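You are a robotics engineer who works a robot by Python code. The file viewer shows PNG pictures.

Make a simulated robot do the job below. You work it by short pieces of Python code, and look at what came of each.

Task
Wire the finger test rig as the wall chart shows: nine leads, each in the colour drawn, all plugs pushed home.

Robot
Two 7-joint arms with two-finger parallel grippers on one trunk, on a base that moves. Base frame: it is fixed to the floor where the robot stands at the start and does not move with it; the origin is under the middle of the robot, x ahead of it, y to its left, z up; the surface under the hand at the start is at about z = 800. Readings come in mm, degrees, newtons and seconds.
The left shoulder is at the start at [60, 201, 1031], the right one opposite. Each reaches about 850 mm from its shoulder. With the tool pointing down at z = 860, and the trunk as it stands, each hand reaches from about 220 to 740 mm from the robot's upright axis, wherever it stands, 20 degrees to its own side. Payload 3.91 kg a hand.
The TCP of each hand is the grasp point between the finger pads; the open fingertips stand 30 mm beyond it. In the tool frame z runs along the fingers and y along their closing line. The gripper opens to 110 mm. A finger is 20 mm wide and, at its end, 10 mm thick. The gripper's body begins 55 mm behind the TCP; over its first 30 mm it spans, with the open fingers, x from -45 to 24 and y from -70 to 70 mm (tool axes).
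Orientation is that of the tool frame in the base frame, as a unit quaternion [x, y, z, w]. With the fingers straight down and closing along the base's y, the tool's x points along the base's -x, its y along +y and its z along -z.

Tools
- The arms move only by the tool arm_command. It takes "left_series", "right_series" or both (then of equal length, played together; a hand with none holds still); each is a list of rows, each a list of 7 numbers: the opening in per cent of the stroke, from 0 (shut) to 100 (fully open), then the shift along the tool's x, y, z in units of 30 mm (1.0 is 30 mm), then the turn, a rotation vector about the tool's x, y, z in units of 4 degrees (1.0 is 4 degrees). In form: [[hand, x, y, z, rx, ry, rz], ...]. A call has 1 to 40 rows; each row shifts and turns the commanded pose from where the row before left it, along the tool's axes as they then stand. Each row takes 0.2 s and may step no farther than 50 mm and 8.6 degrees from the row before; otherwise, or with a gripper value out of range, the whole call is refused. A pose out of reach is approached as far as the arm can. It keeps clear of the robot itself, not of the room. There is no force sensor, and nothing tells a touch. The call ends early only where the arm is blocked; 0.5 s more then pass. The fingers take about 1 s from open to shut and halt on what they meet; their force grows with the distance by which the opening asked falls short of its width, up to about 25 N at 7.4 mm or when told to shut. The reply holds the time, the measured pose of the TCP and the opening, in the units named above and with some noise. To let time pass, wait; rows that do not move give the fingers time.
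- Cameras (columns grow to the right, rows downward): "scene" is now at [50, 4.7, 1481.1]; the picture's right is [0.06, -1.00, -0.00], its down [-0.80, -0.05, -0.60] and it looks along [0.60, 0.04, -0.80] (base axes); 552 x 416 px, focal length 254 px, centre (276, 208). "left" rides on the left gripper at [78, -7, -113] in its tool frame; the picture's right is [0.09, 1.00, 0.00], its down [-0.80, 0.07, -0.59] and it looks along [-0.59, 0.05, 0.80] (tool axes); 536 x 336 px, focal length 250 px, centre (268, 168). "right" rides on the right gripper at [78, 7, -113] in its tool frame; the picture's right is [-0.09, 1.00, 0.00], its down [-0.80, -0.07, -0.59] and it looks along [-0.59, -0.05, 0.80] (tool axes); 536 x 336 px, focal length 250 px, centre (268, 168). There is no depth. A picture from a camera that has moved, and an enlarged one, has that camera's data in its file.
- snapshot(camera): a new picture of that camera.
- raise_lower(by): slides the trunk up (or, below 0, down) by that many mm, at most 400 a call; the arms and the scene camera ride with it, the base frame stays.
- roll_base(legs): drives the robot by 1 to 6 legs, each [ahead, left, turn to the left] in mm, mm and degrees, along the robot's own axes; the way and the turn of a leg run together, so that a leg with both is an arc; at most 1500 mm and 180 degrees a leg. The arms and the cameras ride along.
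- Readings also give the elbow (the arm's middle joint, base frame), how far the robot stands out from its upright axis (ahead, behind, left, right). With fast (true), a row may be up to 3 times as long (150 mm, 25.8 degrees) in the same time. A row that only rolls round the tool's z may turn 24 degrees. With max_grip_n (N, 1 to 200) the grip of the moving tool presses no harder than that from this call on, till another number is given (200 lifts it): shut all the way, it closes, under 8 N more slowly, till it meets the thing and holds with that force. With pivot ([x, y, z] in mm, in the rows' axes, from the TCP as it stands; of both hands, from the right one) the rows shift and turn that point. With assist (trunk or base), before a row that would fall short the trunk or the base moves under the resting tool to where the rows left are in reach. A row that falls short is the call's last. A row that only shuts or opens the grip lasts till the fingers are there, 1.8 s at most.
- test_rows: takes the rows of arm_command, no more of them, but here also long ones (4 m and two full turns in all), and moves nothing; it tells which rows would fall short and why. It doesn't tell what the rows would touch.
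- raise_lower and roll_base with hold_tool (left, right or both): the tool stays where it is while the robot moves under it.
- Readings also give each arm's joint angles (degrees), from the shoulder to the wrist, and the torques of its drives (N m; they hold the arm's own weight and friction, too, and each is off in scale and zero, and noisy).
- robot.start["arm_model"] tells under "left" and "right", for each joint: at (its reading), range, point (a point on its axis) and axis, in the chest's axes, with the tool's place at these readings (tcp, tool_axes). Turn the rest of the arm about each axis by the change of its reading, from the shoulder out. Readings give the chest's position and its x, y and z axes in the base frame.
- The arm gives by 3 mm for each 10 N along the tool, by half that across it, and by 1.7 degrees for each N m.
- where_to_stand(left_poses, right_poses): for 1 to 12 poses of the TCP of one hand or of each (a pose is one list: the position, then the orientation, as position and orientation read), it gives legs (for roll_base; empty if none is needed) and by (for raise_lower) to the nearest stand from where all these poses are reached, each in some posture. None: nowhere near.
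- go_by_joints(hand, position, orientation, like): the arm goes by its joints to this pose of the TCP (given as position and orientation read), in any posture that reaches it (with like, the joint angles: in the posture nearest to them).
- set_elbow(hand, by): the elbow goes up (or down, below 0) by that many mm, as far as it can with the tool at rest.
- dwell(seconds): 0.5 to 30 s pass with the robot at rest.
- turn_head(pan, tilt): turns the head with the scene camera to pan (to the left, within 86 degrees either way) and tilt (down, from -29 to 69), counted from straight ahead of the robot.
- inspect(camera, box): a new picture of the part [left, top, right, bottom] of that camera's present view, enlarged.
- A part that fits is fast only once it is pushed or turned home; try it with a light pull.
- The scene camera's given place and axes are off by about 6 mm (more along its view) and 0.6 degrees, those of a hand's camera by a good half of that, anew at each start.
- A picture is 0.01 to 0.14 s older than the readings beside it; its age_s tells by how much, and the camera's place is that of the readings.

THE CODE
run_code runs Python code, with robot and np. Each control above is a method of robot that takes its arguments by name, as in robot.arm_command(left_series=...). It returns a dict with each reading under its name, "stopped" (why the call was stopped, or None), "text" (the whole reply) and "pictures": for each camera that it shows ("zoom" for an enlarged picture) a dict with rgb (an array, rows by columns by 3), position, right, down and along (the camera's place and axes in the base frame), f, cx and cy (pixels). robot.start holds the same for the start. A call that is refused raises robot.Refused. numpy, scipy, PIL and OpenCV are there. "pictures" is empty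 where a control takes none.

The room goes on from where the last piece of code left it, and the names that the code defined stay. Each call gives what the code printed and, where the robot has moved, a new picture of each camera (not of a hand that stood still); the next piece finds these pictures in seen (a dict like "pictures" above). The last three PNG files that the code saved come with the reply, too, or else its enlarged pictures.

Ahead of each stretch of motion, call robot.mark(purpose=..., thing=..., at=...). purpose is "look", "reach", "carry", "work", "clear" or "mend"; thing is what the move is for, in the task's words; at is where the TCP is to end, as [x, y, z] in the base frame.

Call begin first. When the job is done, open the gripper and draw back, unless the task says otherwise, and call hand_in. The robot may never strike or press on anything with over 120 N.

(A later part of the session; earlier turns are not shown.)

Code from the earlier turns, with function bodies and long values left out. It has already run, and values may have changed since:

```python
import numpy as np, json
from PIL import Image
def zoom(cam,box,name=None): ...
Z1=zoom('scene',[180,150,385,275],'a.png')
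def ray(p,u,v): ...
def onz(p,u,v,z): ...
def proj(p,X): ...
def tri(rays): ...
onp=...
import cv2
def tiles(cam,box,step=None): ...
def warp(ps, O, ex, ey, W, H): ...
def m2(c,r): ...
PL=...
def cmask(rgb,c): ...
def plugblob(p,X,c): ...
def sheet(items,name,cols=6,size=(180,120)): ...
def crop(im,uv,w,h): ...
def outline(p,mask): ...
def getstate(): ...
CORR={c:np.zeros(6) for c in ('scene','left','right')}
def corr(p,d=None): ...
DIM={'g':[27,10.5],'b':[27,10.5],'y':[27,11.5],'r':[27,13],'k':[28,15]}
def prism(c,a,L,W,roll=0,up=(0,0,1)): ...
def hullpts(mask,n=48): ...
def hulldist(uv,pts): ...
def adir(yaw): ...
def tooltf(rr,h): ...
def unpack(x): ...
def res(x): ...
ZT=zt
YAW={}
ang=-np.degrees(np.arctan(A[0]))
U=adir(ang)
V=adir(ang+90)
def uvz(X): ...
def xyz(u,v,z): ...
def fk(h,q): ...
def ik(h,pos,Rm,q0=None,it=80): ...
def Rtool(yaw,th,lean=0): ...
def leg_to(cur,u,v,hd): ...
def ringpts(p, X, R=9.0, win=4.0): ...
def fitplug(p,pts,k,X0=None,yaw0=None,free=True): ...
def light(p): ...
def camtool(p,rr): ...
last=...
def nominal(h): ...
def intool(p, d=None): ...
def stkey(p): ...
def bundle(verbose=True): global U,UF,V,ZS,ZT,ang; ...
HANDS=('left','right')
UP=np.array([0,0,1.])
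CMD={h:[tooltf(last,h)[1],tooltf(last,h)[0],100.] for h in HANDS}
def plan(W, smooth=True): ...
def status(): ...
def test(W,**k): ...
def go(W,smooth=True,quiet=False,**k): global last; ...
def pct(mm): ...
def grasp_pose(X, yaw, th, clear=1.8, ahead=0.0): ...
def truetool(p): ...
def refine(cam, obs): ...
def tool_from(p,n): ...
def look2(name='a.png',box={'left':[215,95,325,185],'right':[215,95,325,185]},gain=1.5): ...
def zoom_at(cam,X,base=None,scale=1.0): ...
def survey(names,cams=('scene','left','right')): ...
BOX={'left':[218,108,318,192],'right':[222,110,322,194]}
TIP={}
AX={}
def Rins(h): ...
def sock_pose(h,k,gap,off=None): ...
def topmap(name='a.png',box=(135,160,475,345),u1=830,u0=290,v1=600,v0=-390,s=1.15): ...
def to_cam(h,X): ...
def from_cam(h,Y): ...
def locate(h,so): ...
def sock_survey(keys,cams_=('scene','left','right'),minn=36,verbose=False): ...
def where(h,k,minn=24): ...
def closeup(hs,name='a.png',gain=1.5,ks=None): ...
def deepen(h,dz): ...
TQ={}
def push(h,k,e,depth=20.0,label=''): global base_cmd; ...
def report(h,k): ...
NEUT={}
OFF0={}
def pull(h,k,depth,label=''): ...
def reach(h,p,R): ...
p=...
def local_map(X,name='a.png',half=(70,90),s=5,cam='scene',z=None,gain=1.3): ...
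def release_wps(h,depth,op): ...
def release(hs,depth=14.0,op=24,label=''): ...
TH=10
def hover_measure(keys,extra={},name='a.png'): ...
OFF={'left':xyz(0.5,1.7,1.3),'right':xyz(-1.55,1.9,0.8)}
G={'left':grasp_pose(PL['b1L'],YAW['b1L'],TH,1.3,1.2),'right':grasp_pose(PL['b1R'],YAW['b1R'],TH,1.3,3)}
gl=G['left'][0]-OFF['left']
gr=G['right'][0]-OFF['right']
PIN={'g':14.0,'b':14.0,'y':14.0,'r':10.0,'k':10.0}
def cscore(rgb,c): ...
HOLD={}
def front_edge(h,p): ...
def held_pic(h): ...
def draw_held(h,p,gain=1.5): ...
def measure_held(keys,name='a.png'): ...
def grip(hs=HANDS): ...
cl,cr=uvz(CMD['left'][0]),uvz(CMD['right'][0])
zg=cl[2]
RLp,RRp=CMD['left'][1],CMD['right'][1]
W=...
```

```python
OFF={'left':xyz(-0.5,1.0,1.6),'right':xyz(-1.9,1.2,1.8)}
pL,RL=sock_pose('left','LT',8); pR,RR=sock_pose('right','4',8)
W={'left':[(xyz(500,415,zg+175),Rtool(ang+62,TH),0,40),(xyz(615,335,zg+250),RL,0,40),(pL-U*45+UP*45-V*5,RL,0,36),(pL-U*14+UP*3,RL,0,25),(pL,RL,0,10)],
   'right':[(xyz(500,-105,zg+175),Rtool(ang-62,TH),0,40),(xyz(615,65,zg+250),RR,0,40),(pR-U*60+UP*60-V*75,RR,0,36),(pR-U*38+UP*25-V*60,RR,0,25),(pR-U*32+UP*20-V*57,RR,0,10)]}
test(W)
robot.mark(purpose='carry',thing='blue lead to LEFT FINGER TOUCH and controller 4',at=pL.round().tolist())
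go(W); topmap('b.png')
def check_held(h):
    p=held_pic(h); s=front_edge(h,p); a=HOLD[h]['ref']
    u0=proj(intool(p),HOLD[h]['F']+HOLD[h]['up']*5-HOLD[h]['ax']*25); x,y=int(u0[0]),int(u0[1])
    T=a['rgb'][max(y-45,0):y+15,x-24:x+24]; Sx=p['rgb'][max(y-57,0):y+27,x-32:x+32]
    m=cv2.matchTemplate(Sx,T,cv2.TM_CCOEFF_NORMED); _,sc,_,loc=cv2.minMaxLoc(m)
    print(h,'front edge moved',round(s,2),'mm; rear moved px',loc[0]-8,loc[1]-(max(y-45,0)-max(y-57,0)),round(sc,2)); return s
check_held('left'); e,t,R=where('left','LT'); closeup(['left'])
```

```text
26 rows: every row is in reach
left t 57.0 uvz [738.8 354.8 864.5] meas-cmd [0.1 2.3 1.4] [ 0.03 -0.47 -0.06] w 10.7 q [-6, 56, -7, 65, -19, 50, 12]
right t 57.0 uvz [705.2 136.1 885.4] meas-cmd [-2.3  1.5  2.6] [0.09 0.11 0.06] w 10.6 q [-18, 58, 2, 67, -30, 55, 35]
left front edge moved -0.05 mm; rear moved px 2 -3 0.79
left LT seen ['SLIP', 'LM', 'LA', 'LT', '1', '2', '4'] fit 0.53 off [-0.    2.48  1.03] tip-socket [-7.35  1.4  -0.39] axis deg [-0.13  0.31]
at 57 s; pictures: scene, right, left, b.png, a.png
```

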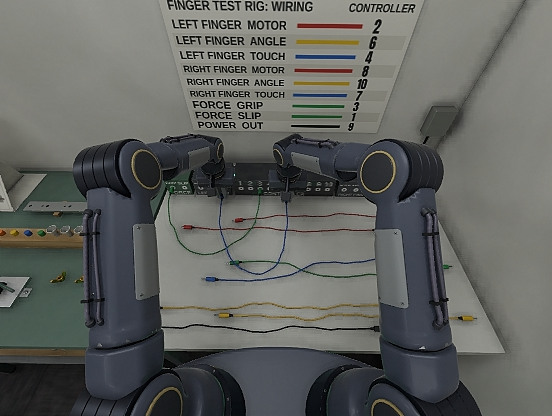

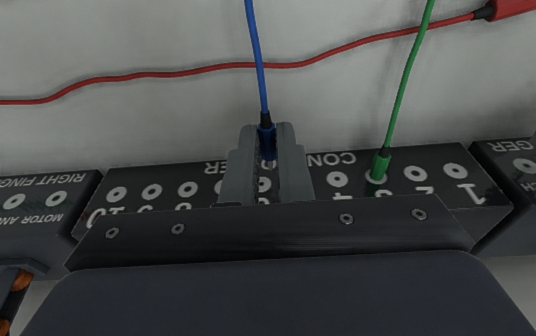

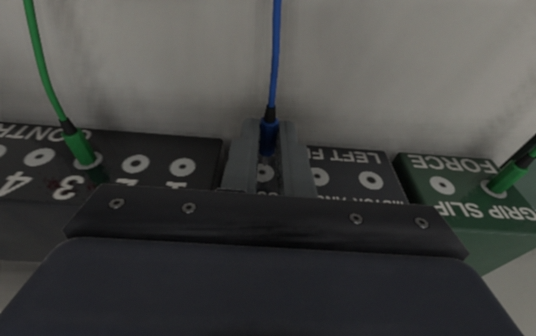

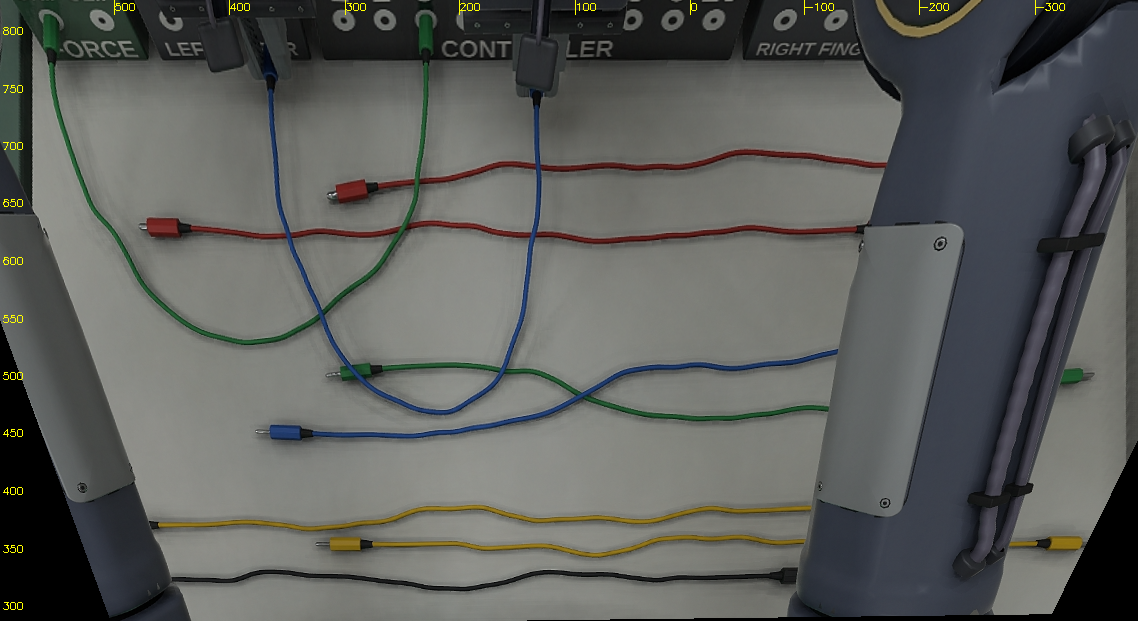

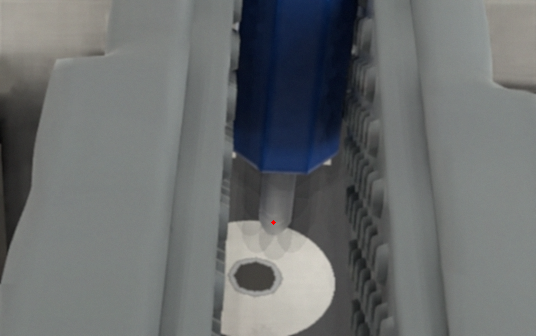

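```python
def closeimg(h,gain=1.5):
    base=robot.snapshot(camera=h)['pictures'][h]; base['cam']=h; u,v=proj(intool(base),HOLD[h]['F']+AX[h]*14)
    p=zoom(h,[u-40,v-34,u+40,v+16]); p['cam']=h; im=np.clip(p['rgb']*gain,0,255).astype(np.uint8).copy()
    a=proj(intool(p),TIP[h]-AX[h]*1.5); cv2.circle(im,tuple(int(round(b)) for b in a),2,(255,0,0),-1); return im
def force(h): return -(last[h+'_joint torques'][5]-TQ[h])/0.225
def insert(T,E,label,over=6.0,name='a.png'):
    # T: {hand:socket}, E: {hand: tip - socket}. Push home, check, pull lightly, check. Gives the seated depths.
    hs=list(T); ims={h:[] for h in hs}; pin={h:PIN[HOLD[h]['c']] for h in hs}
    for h in hs: NEUT[h]=CMD[h][0]-E[h]; TQ[h]=last[h+'_joint torques'][5]; OFF0[h]=OFF[h].copy()
    def save(): Image.fromarray(np.vstack([np.hstack(ims[h]) for h in hs])).save(name)
    robot.mark(purpose='work',thing=label,at=(NEUT[hs[0]]+U*pin[hs[0]]).round().tolist())
    go({h:[(NEUT[h]-U*2.5,CMD[h][1],0,4),(NEUT[h]+U*(pin[h]+over),CMD[h][1],0,4)] for h in hs},quiet=True)
    d={};ok=True
    for h in hs:
        e=report(h,T[h]); s=front_edge(h,held_pic(h)); d[h]=e@U; home=e@U+e[2]*0.9+s; print('   slip',round(s,2),'seated depth',round(home,2)); ims[h].append(closeimg(h))
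        ok&=home>pin[h]-0.9 and force(h)>9
    if not ok: save(); print('NOT HOME'); return None
    robot.mark(purpose='work',thing='light pull on the '+label,at=(NEUT[hs[0]]+U*(d[hs[0]]-1.5)).round().tolist())
    go({h:[(NEUT[h]+U*(d[h]-1.8),CMD[h][1],0,4.2)] for h in hs},quiet=True)
    for h in hs:
        e=report(h,T[h]); ims[h].append(closeimg(h)); ok&=(e@U>d[h]-0.7)
    save(); print('holds' if ok else 'CAME LOOSE'); return d if ok else None
D=insert({'left':'LT'},{'left':e},'blue plug into LEFT FINGER TOUCH')
```

```text
left LT seen ['SLIP', 'LM', 'LA', '1', '2', '4'] fit 0.6 off [-4.64  2.36  0.53] tip-socket [14.97 -0.04 -0.98] axis deg [-0.07 -0.52]
   lag [-4.64 -0.12 -0.5 ] axial N 11.6 w 10.7
   slip -0.1 seated depth 13.98
left LT seen ['SLIP', 'LM', 'LA', '1', '2', '4'] fit 0.56 off [1.78 2.35 0.17] tip-socket [14.96 -0.04 -0.85] axis deg [-0.06  0.32]
   lag [ 1.79 -0.12 -0.86] axial N -0.8 w 10.7
holds
at 60 s; pictures: scene, left, a.png
```

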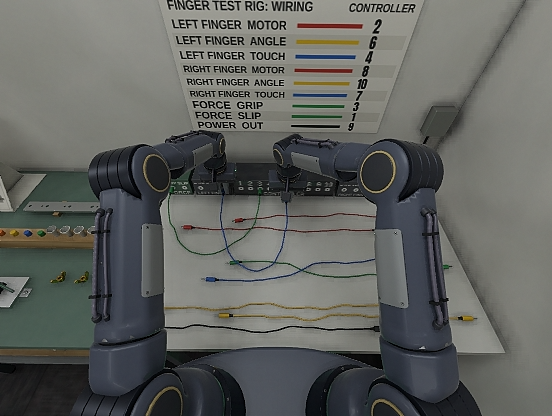

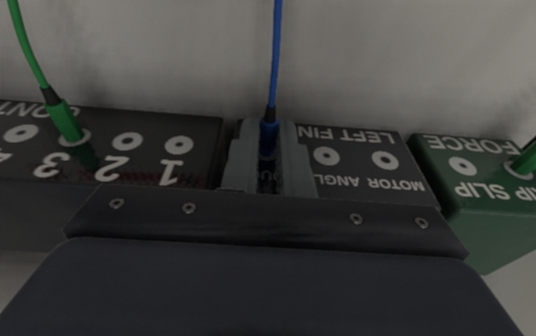

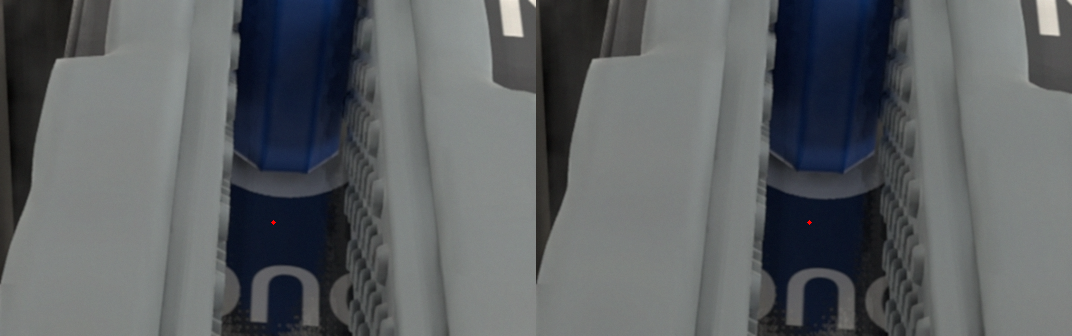

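```python
release(['left'],D['left'],label='blue plug in LEFT FINGER TOUCH')
YAW['r2L']=ang+89; YAW['r2R']=ang-90.3
GL=grasp_pose(PL['r2L'],YAW['r2L'],10,1.6,2.5); pl=CMD['left'][0]; pr=CMD['right'][0]
W={'left':[(pl+UP*24-U*4,CMD['left'][1],None,14),(GL[0]+UP*85+U*25,Rtool(ang+70,10),pct(26),35),(GL[0]+UP*32-xyz(0.3,1.5,1.4),GL[1],None,22)],
   'right':[(pr,RR,0,14),(pR-U*14+UP*3,RR,0,20),(pR,RR,0,10)]}
test(W)
robot.mark(purpose='carry',thing='blue plug to controller 4',at=pR.round().tolist())
go(W); check_held('right'); e,t,R=where('right','4'); Image.fromarray(closeimg('right')).save('a.png'); topmap('b.png')
```

```text
17 rows: every row is in reach
left t 65.6 uvz [629.9 447.4 863.8] meas-cmd [-0.  -0.3 -0.1] [-0.21 -0.27 -0.08] w 25.6 q [-17, 48, -32, 86, -9, 48, 89]
right t 65.6 uvz [736.7 193.2 864.9] meas-cmd [-2.8  1.5  2.1] [0.08 0.22 0.06] w 10.6 q [-21, 70, 2, 50, -28, 61, 35]
right front edge moved -0.0 mm; rear moved px -1 -1 0.84
right 4 seen ['1', '2', '4', '6', '7', '8', '9'] fit 0.68 off [-2.39  1.87  2.34] tip-socket [-8.51  0.78  0.51] axis deg [ 0.14 -0.05]
at 66 s; pictures: scene, right, left, a.png, b.png
```

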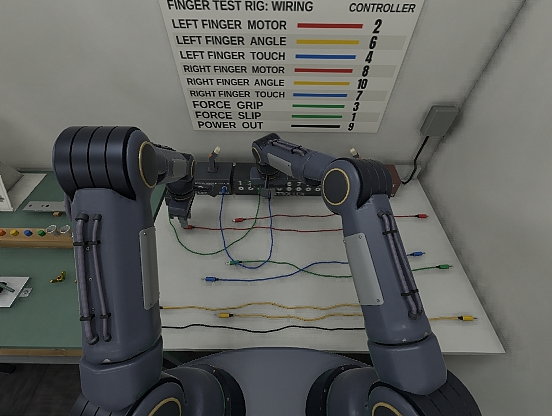

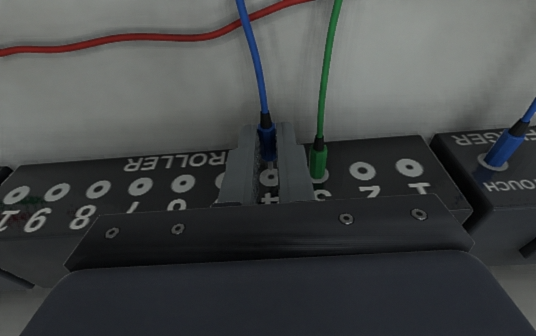

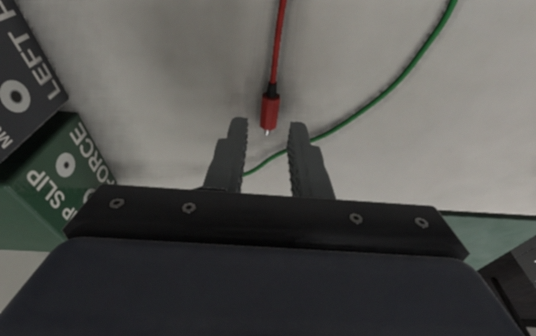

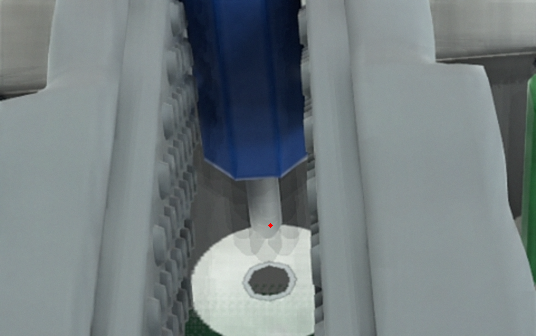

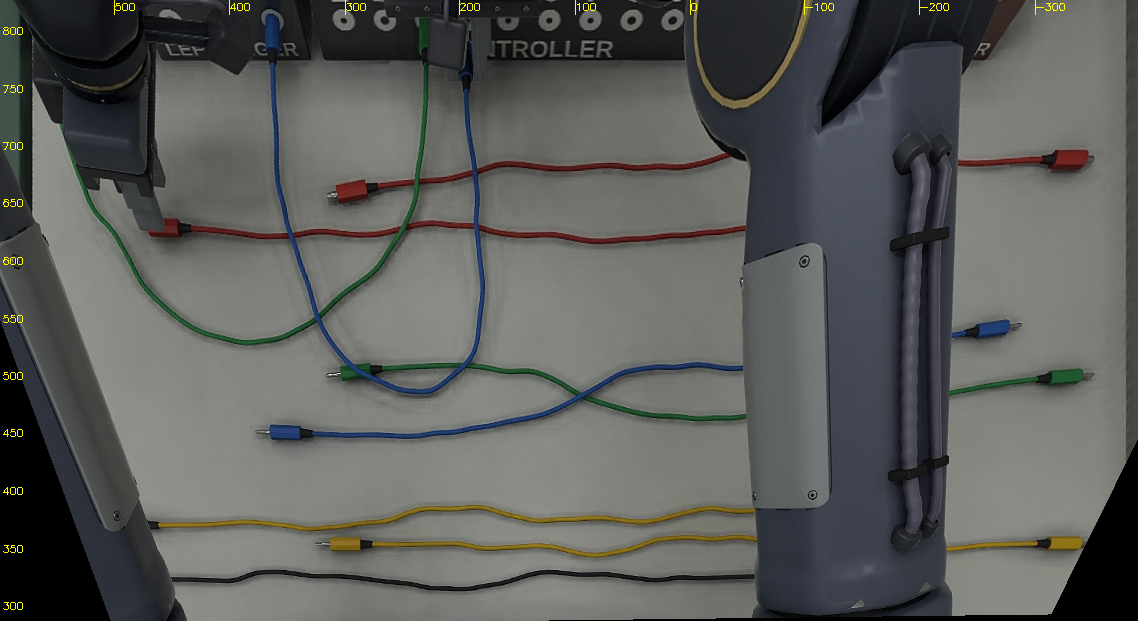

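```python
D=insert({'right':'4'},{'right':e-V*0.25},'blue plug into controller 4')
```

```text
right 4 seen ['1', '2', '5', '6', '7', '8', '9'] fit 0.81 off [-8.32  2.05  3.17] tip-socket [13.59  0.37  0.25] axis deg [ 0.2  -1.02]
   lag [-5.94  0.18  0.83] axial N 16.1 w 10.6
   slip 0.05 seated depth 13.87
right 4 seen ['1', '2', '5', '6', '7', '8', '9'] fit 0.8 off [-0.71  1.87  2.61] tip-socket [13.57  0.36  0.39] axis deg [0.24 0.15]
   lag [ 1.68 -0.01  0.27] axial N -4.4 w 10.6
holds
at 69 s; pictures: scene, right, a.png
```

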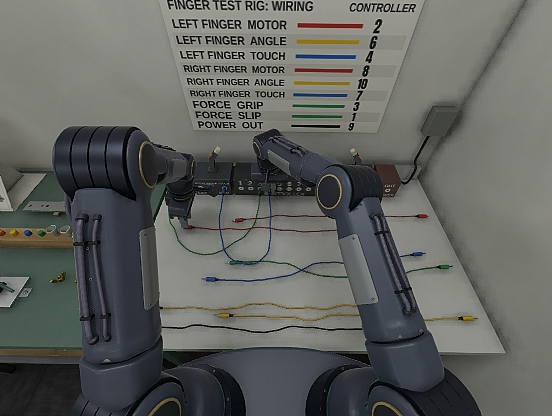

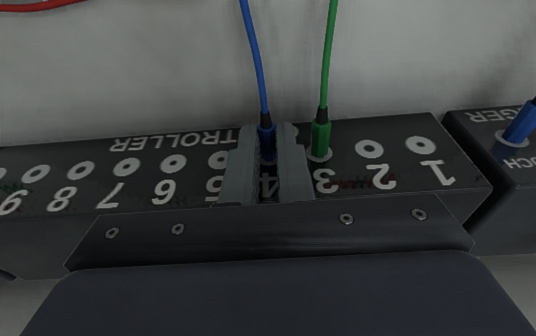

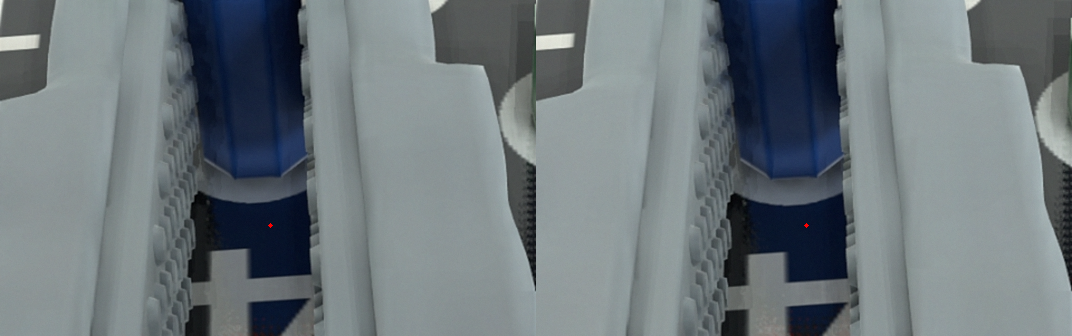

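```python
release(['right'],D['right'],op=22,label='blue plug in controller 4')
TH={'left':10,'right':15}
GR_=grasp_pose(PL['r2R'],YAW['r2R'],15,1.3,2.0); pr=CMD['right'][0]
W={'right':[(pr+UP*24-U*4,CMD['right'][1],None,14),(GR_[0]+UP*85+V*35+U*12,Rtool(ang-80,15),pct(28),40),(GR_[0]+UP*32-xyz(-1.7,1.7,0.9),GR_[1],None,22)]}
robot.mark(purpose='reach',thing='both plugs of the red lead for LEFT FINGER MOTOR',at=GR_[0].round().tolist())
go(W)
HM=hover_measure({'left':'r2L','right':'r2R'},{'right':['r1R','b2R']})
```

```text
left t 74.5 uvz [630.  448.4 864. ] meas-cmd [0.1 0.7 0.1] [-0.04 -0.25 -0.16] w 25.6 q [-17, 48, -32, 86, -9, 48, 89]
right t 74.5 uvz [ 630.3 -158.6  865.7] meas-cmd [-0.8  0.   1.3] [ 0.17 -0.05  0.19] w 27.7 q [-10, 45, -27, 86, -21, 49, 96]
left r2L seen-model [0.41 1.54 0.  ] yaw 88.8 dL,dW,rms [-1.    0.49  0.86]
   off by camera [1.12 0.91 1.86] by reading [0.05 0.65 0.12]
right r2R seen-model [-1.17  0.17  0.  ] yaw -89.9 dL,dW,rms [-2.07  0.24  1.11]
right b2R seen-model [-0.06  1.29  0.  ] yaw -83.5 dL,dW,rms [-5.46  0.3   3.65]
   off by camera [-1.66  2.93  0.51] by reading [-0.78  0.01  1.34]
at 75 s; pictures: scene, right, a.png
```

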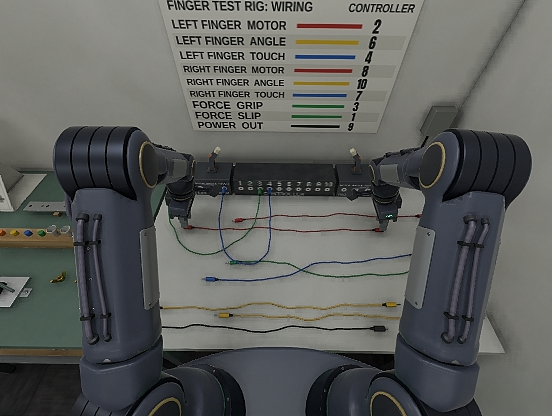

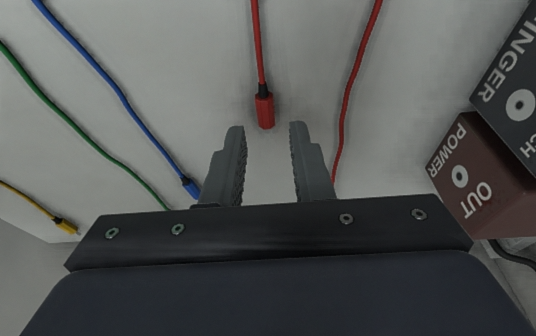

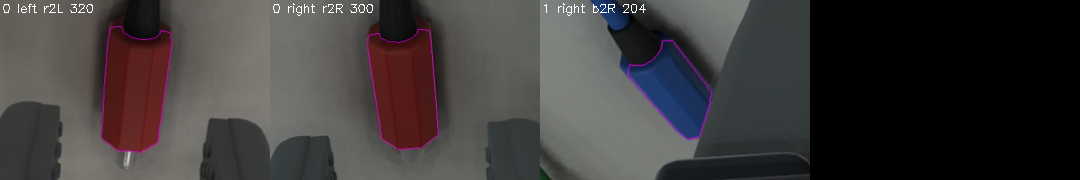

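```python
def as_cmd(p,zoff):
    # the picture with its camera placed from the commanded tool pose
    h=p['cam']; c=intool(p); t,R=CMD[h][0]+UP*zoff,CMD[h][1]; q=dict(p)
    q['position']=t+R@c['position']
    for a in('right','down','along'): q[a]=R@c[a]
    q['cam']='none'; return q
CORR['none']=np.zeros(6)
def zoff_of(h,p,prior=1.2):
    t,_=truetool(p); return float(np.mean([(t-CMD[h][0])[2],last[h+'_position'][2]-CMD[h][0][2],prior]))
def aim(keys,TH,clear=1.3,ahead=2.5,name='a.png'):
    G={};items=[]
    for h,k in keys.items():
        ob,it=survey([k],(h,)); items+=it; _,p,uv,b=ob[0]; zo=zoff_of(h,p); o=fitplug(as_cmd(p,zo),hullpts(b['mask']),k)
        X=o['X']+adir(o['yaw'])*((DIM[k[0]][0]+o['dL'])/2-12.3); print(h,k,'zoff',round(zo,2),'vs model',uvz(X-PL[k]).round(1),'yaw',round(o['yaw']-ang,1),'dL,dW,rms',np.round([o['dL'],o['dW'],o['rms']],2))
        yaw=o['yaw'] if o['rms']<2 else YAW[k]
        PL[k]=X; YAW[k]=yaw; OFF[h]=UP*zo; ZO[h]=[zo]
        g=grasp_pose(X,yaw,TH[h],clear,ahead if np.isscalar(ahead) else ahead[h]); G[h]=(g[0]-OFF[h],g[1])
    sheet(items,name,cols=2,size=(270,180)); return G
ZO={}
def settle_z(hs):
    for h in hs:
        p=robot.snapshot(camera=h)['pictures'][h]; p['cam']=h; ZO[h].append(zoff_of(h,p)); OFF[h]=UP*np.mean(ZO[h]); print(h,'zoff',np.round(ZO[h],2))
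keys={'left':'r2L','right':'r2R'}
G=aim(keys,TH)
go({h:[(G[h][0]+UP*8,G[h][1],pct(24),14),(G[h][0],G[h][1],None,5)] for h in HANDS},quiet=True); settle_z(HANDS)
REF=look2('b.png',BOX)
grip(); measure_held(keys)
```

```text
left r2L zoff 1.06 vs model [-0.9 -0.2  0. ] yaw 88.9 dL,dW,rms [-1.21  0.44  0.91]
right r2R zoff 1.02 vs model [ 0.4 -2.6  0. ] yaw -90.2 dL,dW,rms [-1.98  0.3   1.11]
left zoff [1.06 0.48]
right zoff [1.02 0.31]
left r2L w 12.9 front shift -1.7 front [-12.85   0.    28.74] tip [-22.7    0.    30.47]
right r2R w 12.6 front shift 0.1 front [-14.39  -0.    31.08] tip [-24.05  -0.    33.66]
at 78 s; pictures: scene, right, left, b.png, a.png
```

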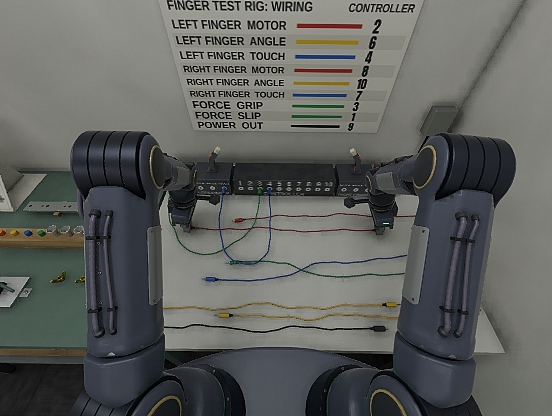

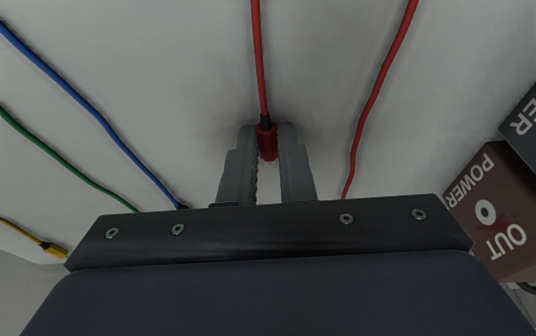

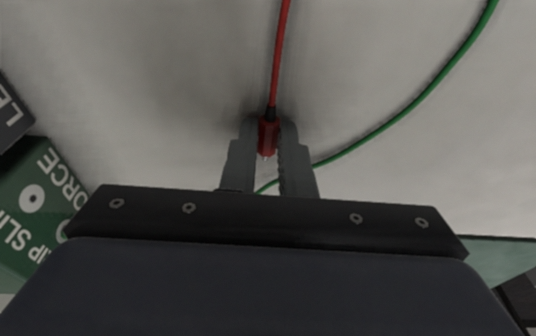

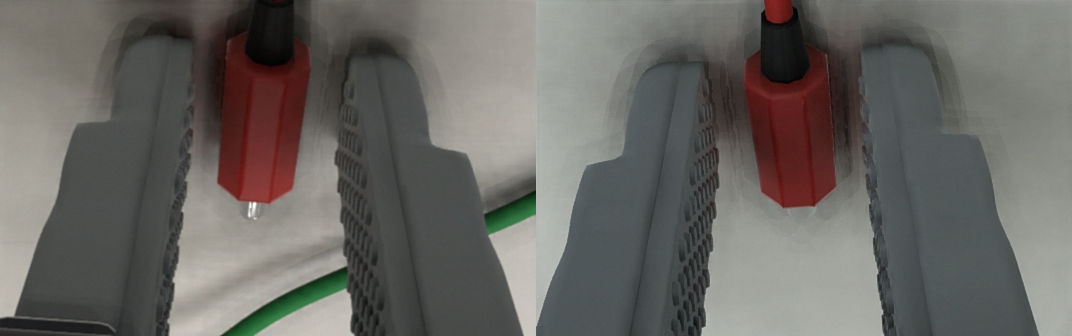

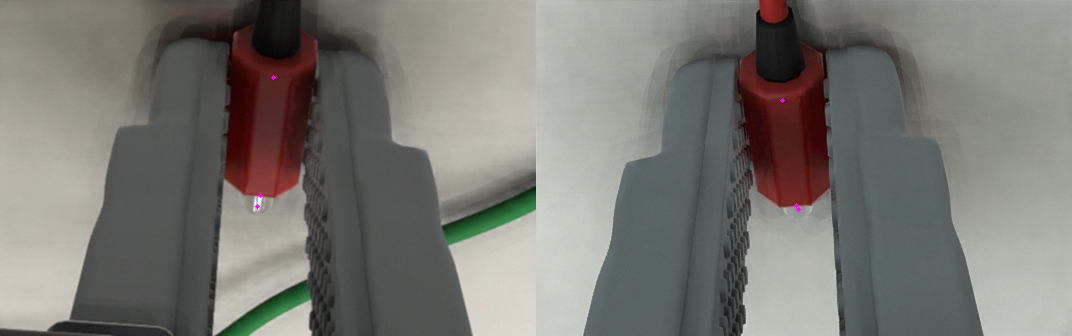

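```python
settle_z(HANDS); measure_held(keys,'c.png')
OFF={'left':xyz(-0.3,1.8,1.1),'right':xyz(-2.2,1.6,2.1)}
pL,RL=sock_pose('left','LM',8); pR,RR=sock_pose('right','2',8)
cl,cr=uvz(CMD['left'][0]),uvz(CMD['right'][0]); zg=cl[2]
W={'left':[(xyz(cl[0]+2,cl[1]-1,zg+26),CMD['left'][1],0,14),(xyz(665,448,zg+45),Rtool(ang+45,10),0,35),(pL-U*35+UP*12+V*12,RL,0,35),(pL-U*14+UP*3,RL,0,25),(pL,RL,0,10)],
   'right':[(xyz(cr[0],cr[1]+12,zg+26),CMD['right'][1],0,14),(xyz(630,20,zg+115),Rtool(ang-40,15),0,35),(pR-U*70+UP*62-V*25,RR,0,35),(pR-U*16+UP*5,RR,0,25),(pR,RR,0,10)]}
test(W); test({h:[W[h][-1],(W[h][-1][0]+U*24,W[h][-1][1],0,10)] for h in HANDS})
```

```text
left zoff [1.06 0.48 1.32]
right zoff [1.02 0.31 0.44]
left r2L w 12.9 front shift -1.5 front [-13.02   0.    28.95] tip [-22.87   0.    30.69]
right r2R w 12.6 front shift -0.0 front [-14.31  -0.    30.98] tip [-23.97  -0.    33.57]
25 rows: every row is in reach
Traceback (most recent call last):
  File "code56", line 8, in <module>
    test(W); test({h:[W[h][-1],(W[h][-1][0]+U*24,W[h][-1][1],0,10)] for h in HANDS})
             ~~~~^^^^^^^^^^^^^^^^^^^^^^^^^^^^^^^^^^^^^^^^^^^^^^^^^^^^^^^^^^^^^^^^^^^
  File "code21", line 34, in test
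    rows,end,_=plan(W,**k); t=robot.test_rows(**rows); print(len(next(iter(rows.values()))),'rows:',t['text']); return t
                              ~~~~~~~~~~~~~~~^^^^^^^^
Refused: the rows must be a list of 1 to 40 entries
at 78 s; pictures: scene, c.png
```

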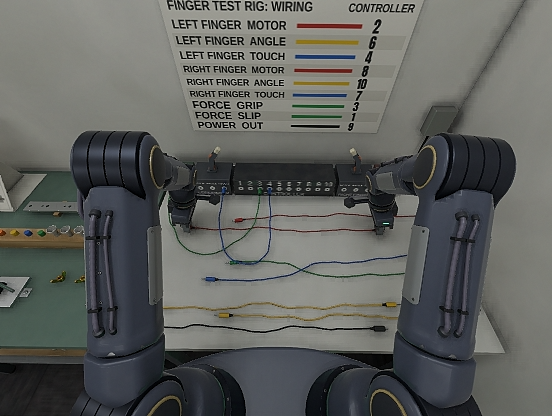

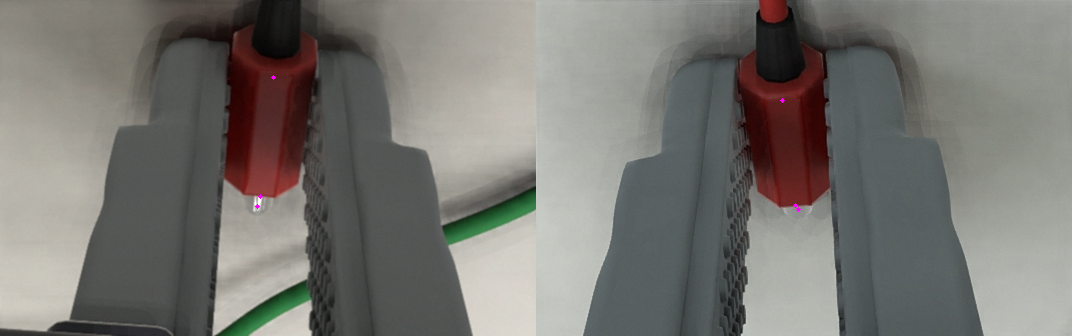

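```python
t=test({h:W[h]+[(W[h][-1][0]+U*24,W[h][-1][1],0,12)] for h in HANDS})
assert 'every row is in reach' in t['text']
robot.mark(purpose='carry',thing='red lead to LEFT FINGER MOTOR and controller 2',at=pL.round().tolist())
go(W); topmap('b.png'); E={}
for h,k in (('left','LM'),('right','2')): check_held(h); E[h]=where(h,k)[0]
Image.fromarray(np.hstack([closeimg(h) for h in HANDS])).save('a.png')
```

```text
27 rows: every row is in reach
left t 83.9 uvz [743.1 436.4 863.5] meas-cmd [-1.2  0.8  1. ] [-0.23 -0.26  0.04] w 12.9 q [4, 55, -3, 62, -20, 52, 4]
right t 83.9 uvz [740.6 260.  863.9] meas-cmd [-1.5  0.9  2.4] [ 0.03 -0.22  0.13] w 12.6 q [-27, 76, 3, 43, -32, 60, 42]
left front edge moved -0.15 mm; rear moved px 0 -1 0.91
left LM seen ['SLIP', 'LM', 'LA', '1', '2'] fit 0.43 off [-0.13  0.87  1.07] tip-socket [-7.71 -1.03  0.1 ] axis deg [-0.04  0.27]
right front edge moved -0.0 mm; rear moved px 0 -1 0.9
right 2 seen ['LM', 'LA', '1', '2', '5', '6', '7'] fit 0.58 off [-1.8   1.54  2.02] tip-socket [-7.49  0.    0.05] axis deg [0.04 0.23]
at 84 s; pictures: scene, right, left, b.png, a.png
```

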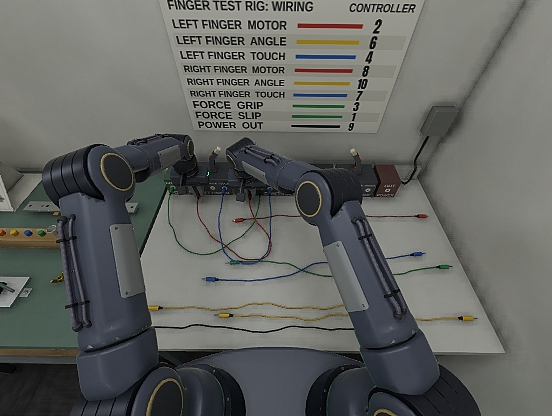

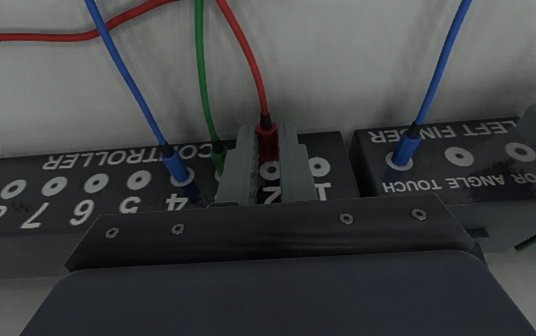

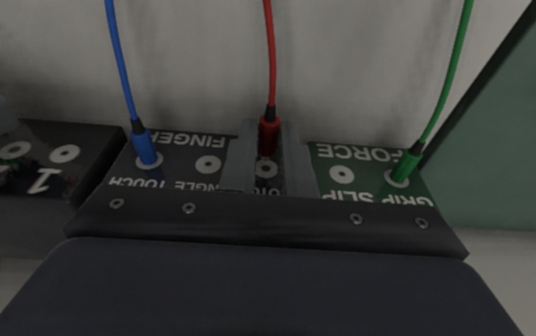

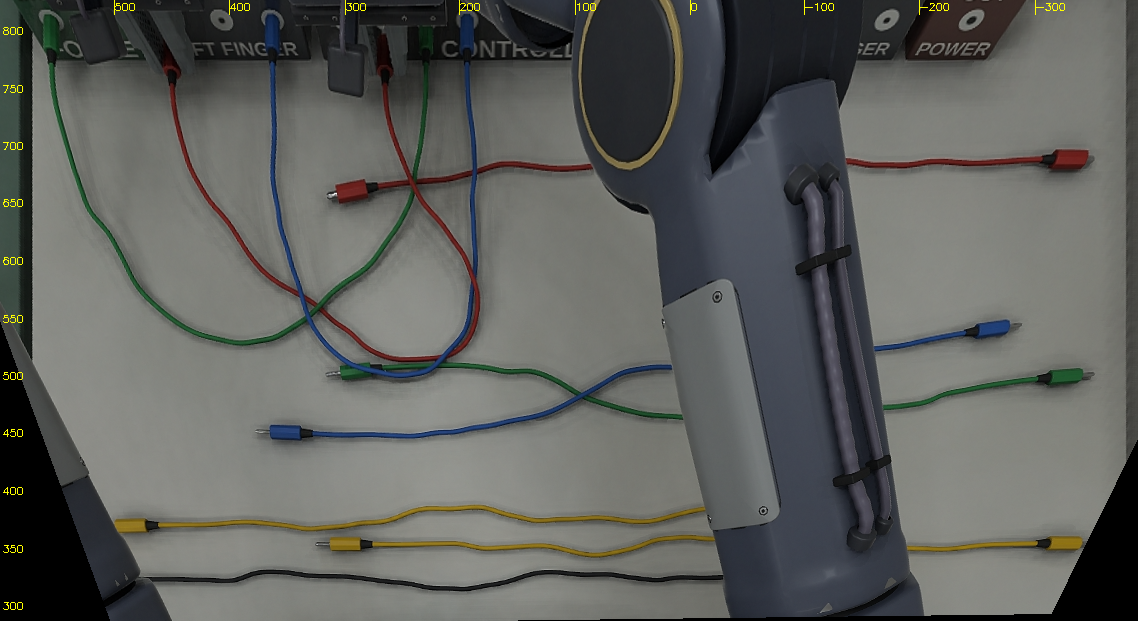

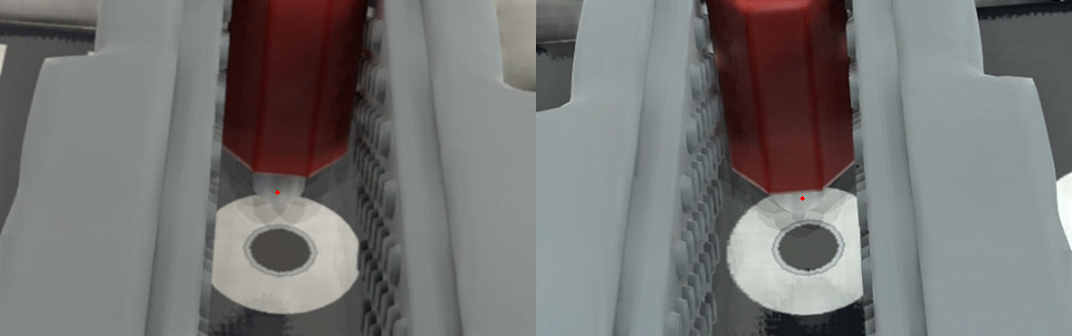

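```python
E['right']=E['right']-V*0.25
D=insert({'left':'LM','right':'2'},E,'red plugs into LEFT FINGER MOTOR and controller 2',over=6.5)
```

```text
left LM seen ['SLIP', 'LA', '1'] fit 0.1 off [-5.98  0.96  1.15] tip-socket [10.28  0.03 -0.31] axis deg [-0.11 -0.55]
   lag [-5.85  0.09  0.08] axial N 12.8 w 12.9
   slip -0.15 seated depth 9.84
right 2 seen ['LA', '1', '5', '6', '7'] fit 0.51 off [-8.58  1.64  3.09] tip-socket [9.22 0.27 0.49] axis deg [ 0.1  -0.83]
   lag [-6.79  0.09  1.07] axial N 14.7 w 12.6
   slip -0.1 seated depth 9.56
left LM seen ['SLIP', 'LA', '1'] fit 0.19 off [1.67 0.99 0.84] tip-socket [10.28  0.03 -0.23] axis deg [-0.12  0.27]
   lag [ 1.8   0.12 -0.23] axial N -0.9 w 12.9
right 2 seen ['LA', '1', '5', '6', '7'] fit 0.54 off [-0.06  1.43  2.58] tip-socket [9.19 0.23 0.6 ] axis deg [0.11 0.29]
   lag [ 1.74 -0.12  0.56] axial N -3.7 w 12.6
holds
at 87 s; pictures: scene, right, left, a.png
```

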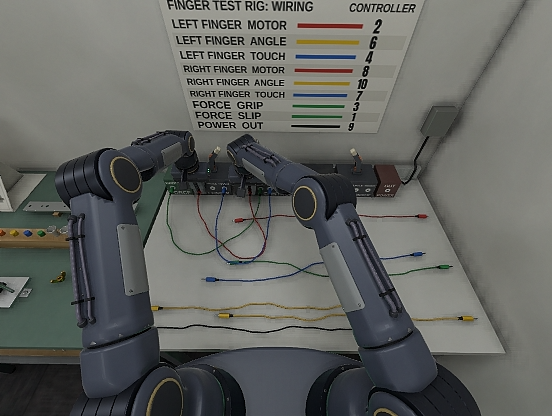

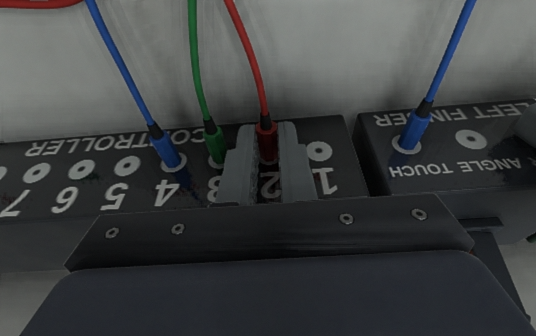

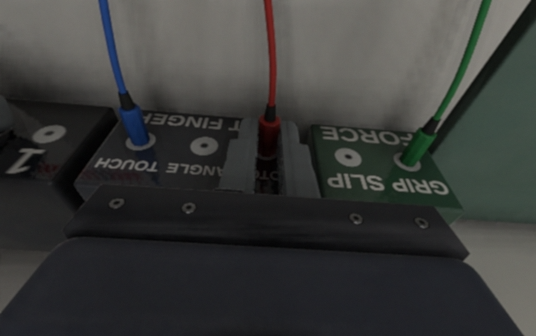

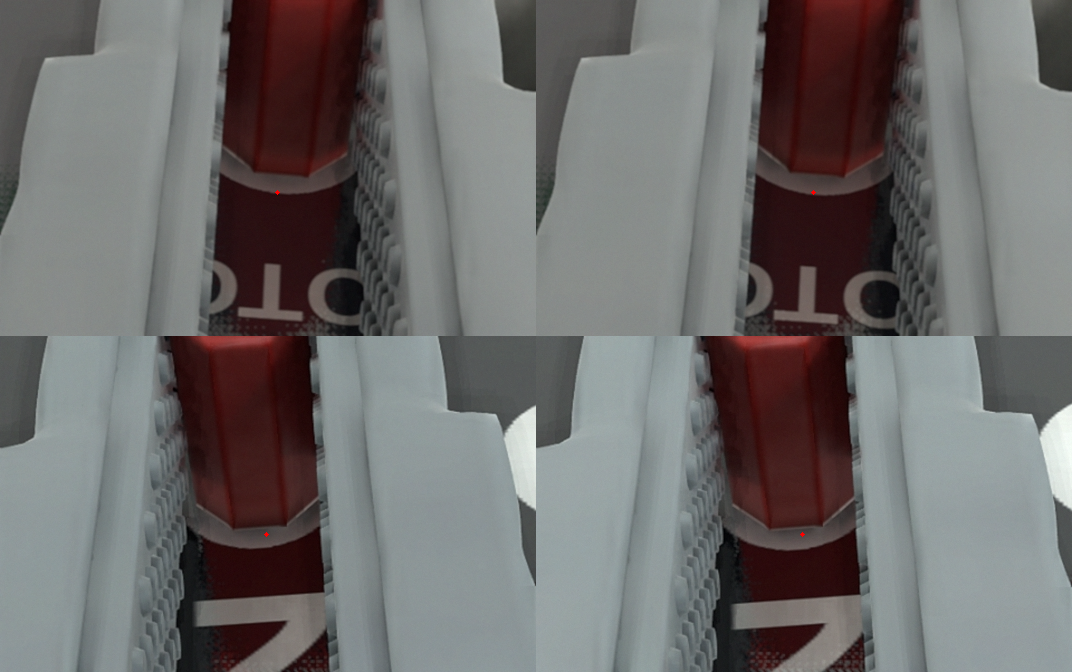

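```python
release(list(HANDS),D,op=24,label='red plugs in LEFT FINGER MOTOR and controller 2')
Image.fromarray(np.hstack([closeimg(h) for h in HANDS])).save('a.png')
p=zoom('scene',[380,0,552,230],'b.png'); p['cam']='scene'; print(p['f'],p['cx'],p['cy']); ZW=p
```

```text
Traceback (most recent call last):
  File "code59", line 2, in <module>
    release(list(HANDS),D,op=24,label='red plugs in LEFT FINGER MOTOR and controller 2')
    ~~~~~~~^^^^^^^^^^^^^^^^^^^^^^^^^^^^^^^^^^^^^^^^^^^^^^^^^^^^^^^^^^^^^^^^^^^^^^^^^^^^^
  File "code46", line 6, in release
    robot.mark(purpose='clear',thing=label,at=(NEUT[hs[0]]+U*depth).round().tolist())
                                                           ~^~~~~~
TypeError: unsupported operand type(s) for *: 'float' and 'dict'
at 87 s; pictures: none, as the robot has not moved
```

```python
def release(D,op=24,label=''):
    hs=list(D); robot.mark(purpose='clear',thing=label,at=(NEUT[hs[0]]+U*D[hs[0]]).round().tolist())
    go({h:release_wps(h,D[h],op) for h in hs},smooth=False,quiet=True)
release(D,op=23,label='red plugs in LEFT FINGER MOTOR and controller 2')
Image.fromarray(np.hstack([closeimg(h) for h in HANDS])).save('a.png')
p=zoom('scene',[380,0,552,230],'b.png'); p['cam']='scene'; print(p['f'],p['cx'],p['cy']); ZW=p
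```

```text
458.7 52.8 376.2
at 88 s; pictures: scene, right, left, a.png, b.png
```

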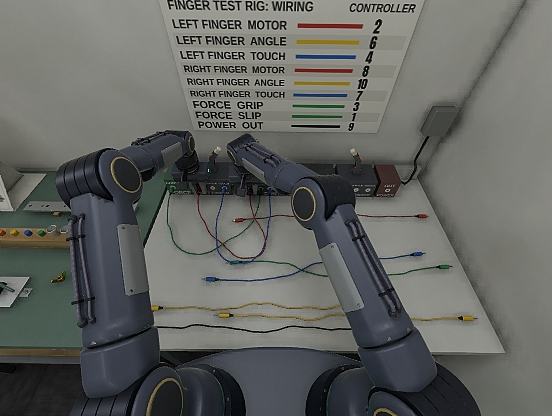

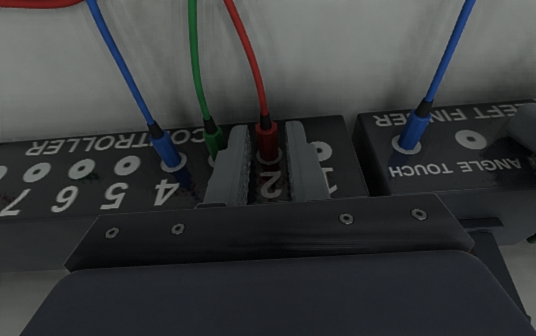

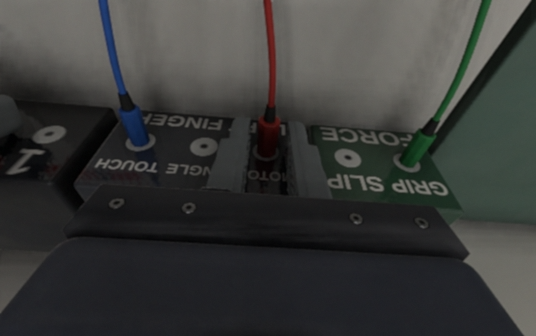

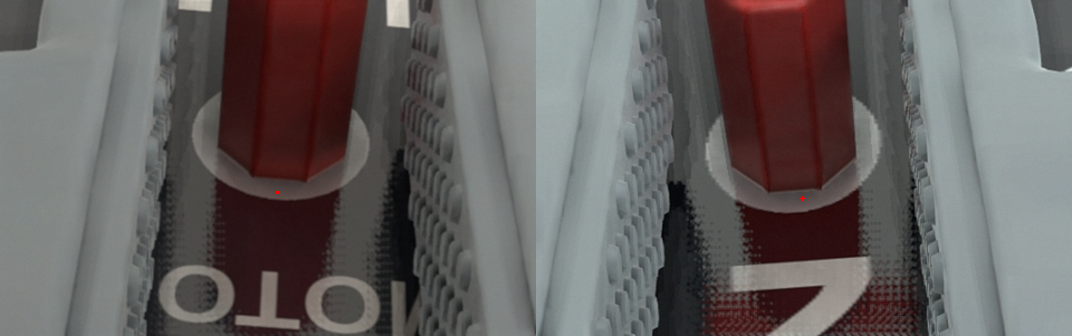

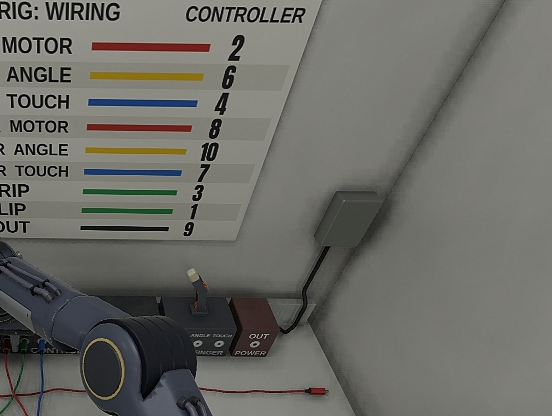

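```python
Z1['cam']='scene'
X,rs=tri([ray(corr(ZW),236,241),ray(corr(Z1),483.5,345.5)]); print(uvz(X),rs)
for uv in [(510,0),(385,200),(322,300)]: print(uvz(onp(corr(ZW),*uv,X+U*5,U)))
print('table back right',uvz(onz(corr(ZW),306,317,ZT)),uvz(onz(corr(ZW),355,415,ZT)))
ob,it=survey(['r1R','b2R','g2R','y2R'],('scene',))
for k,p,uv,b in ob:
    o=fitplug(p,hullpts(b['mask']),k); print(k,uvz(o['X']-PL[k]),o['yaw']-ang)
```

```text
[ 905.69 -170.81  986.51] [0.57, 0.57]
[ 910.69 -413.56 1345.1 ]
[ 910.69 -407.41 1069.05]
[ 910.69 -401.27  841.33]
table back right [ 901.65 -381.66  800.4 ] [ 639.83 -380.62  800.4 ]
r1R [-0.43  0.15  0.  ] -91.10669576062776
b2R [-0.03 -0.29  0.  ] -80.81077227901898
g2R [-0.18 -0.19  0.  ] -84.79261327657147
y2R [ 0.   -0.31  0.  ] -90.39872216318463
at 88 s; pictures: 727_zoom.png, 728_zoom.png, 729_zoom.png
```

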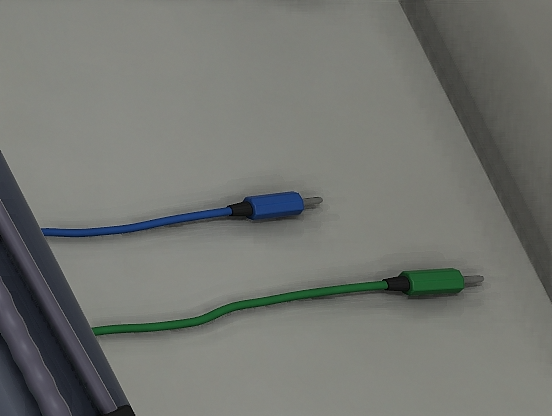

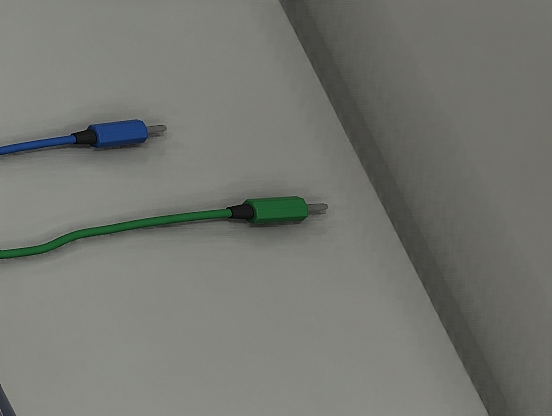

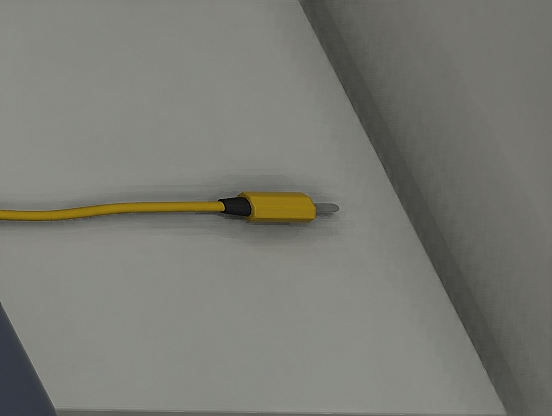

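```python
TH={'left':18,'right':10}; YAW['r1R']=ang-90.8
g=grasp_pose(PL['r1R'],YAW['r1R'],10,1.3,2.5); pl=CMD['left'][0]; pr=CMD['right'][0]
W={'left':[(pl+UP*26-U*4,CMD['left'][1],None,14),(xyz(670,440,945),Rtool(ang+50,15),pct(28),40),(xyz(655,430,950),Rtool(ang+70,18),None,22)],
   'right':[(pr+UP*30-U*4,CMD['right'][1],None,14),(g[0]+UP*85+V*50-U*5,Rtool(ang-88,10),pct(28),44),(g[0]+UP*32-xyz(-1.7,1.7,1.2),g[1],None,22)]}
test(W)
robot.mark(purpose='reach',thing='right plug of the red lead for RIGHT FINGER MOTOR',at=g[0].round().tolist())
go(W); G=aim({'right':'r1R'},TH); topmap('b.png')
```

```text
22 rows: every row is in reach
left t 93.7 uvz [653.6 431.2 949.4] meas-cmd [-1.4  1.2 -0.6] [ 0.07  0.05 -0.13] w 27.5 q [-23, 41, -29, 82, -22, 56, 81]
right t 93.7 uvz [ 689.8 -318.9  863.6] meas-cmd [-1.5  2.6 -0.2] [ 0.23 -0.01  0.23] w 28.0 q [16, 55, -18, 51, -14, 64, 71]
right r1R zoff 0.53 vs model [ 1.4 -3.1  0. ] yaw -90.7 dL,dW,rms [-1.32  0.43  0.98]
at 94 s; pictures: scene, right, left, a.png, b.png
```

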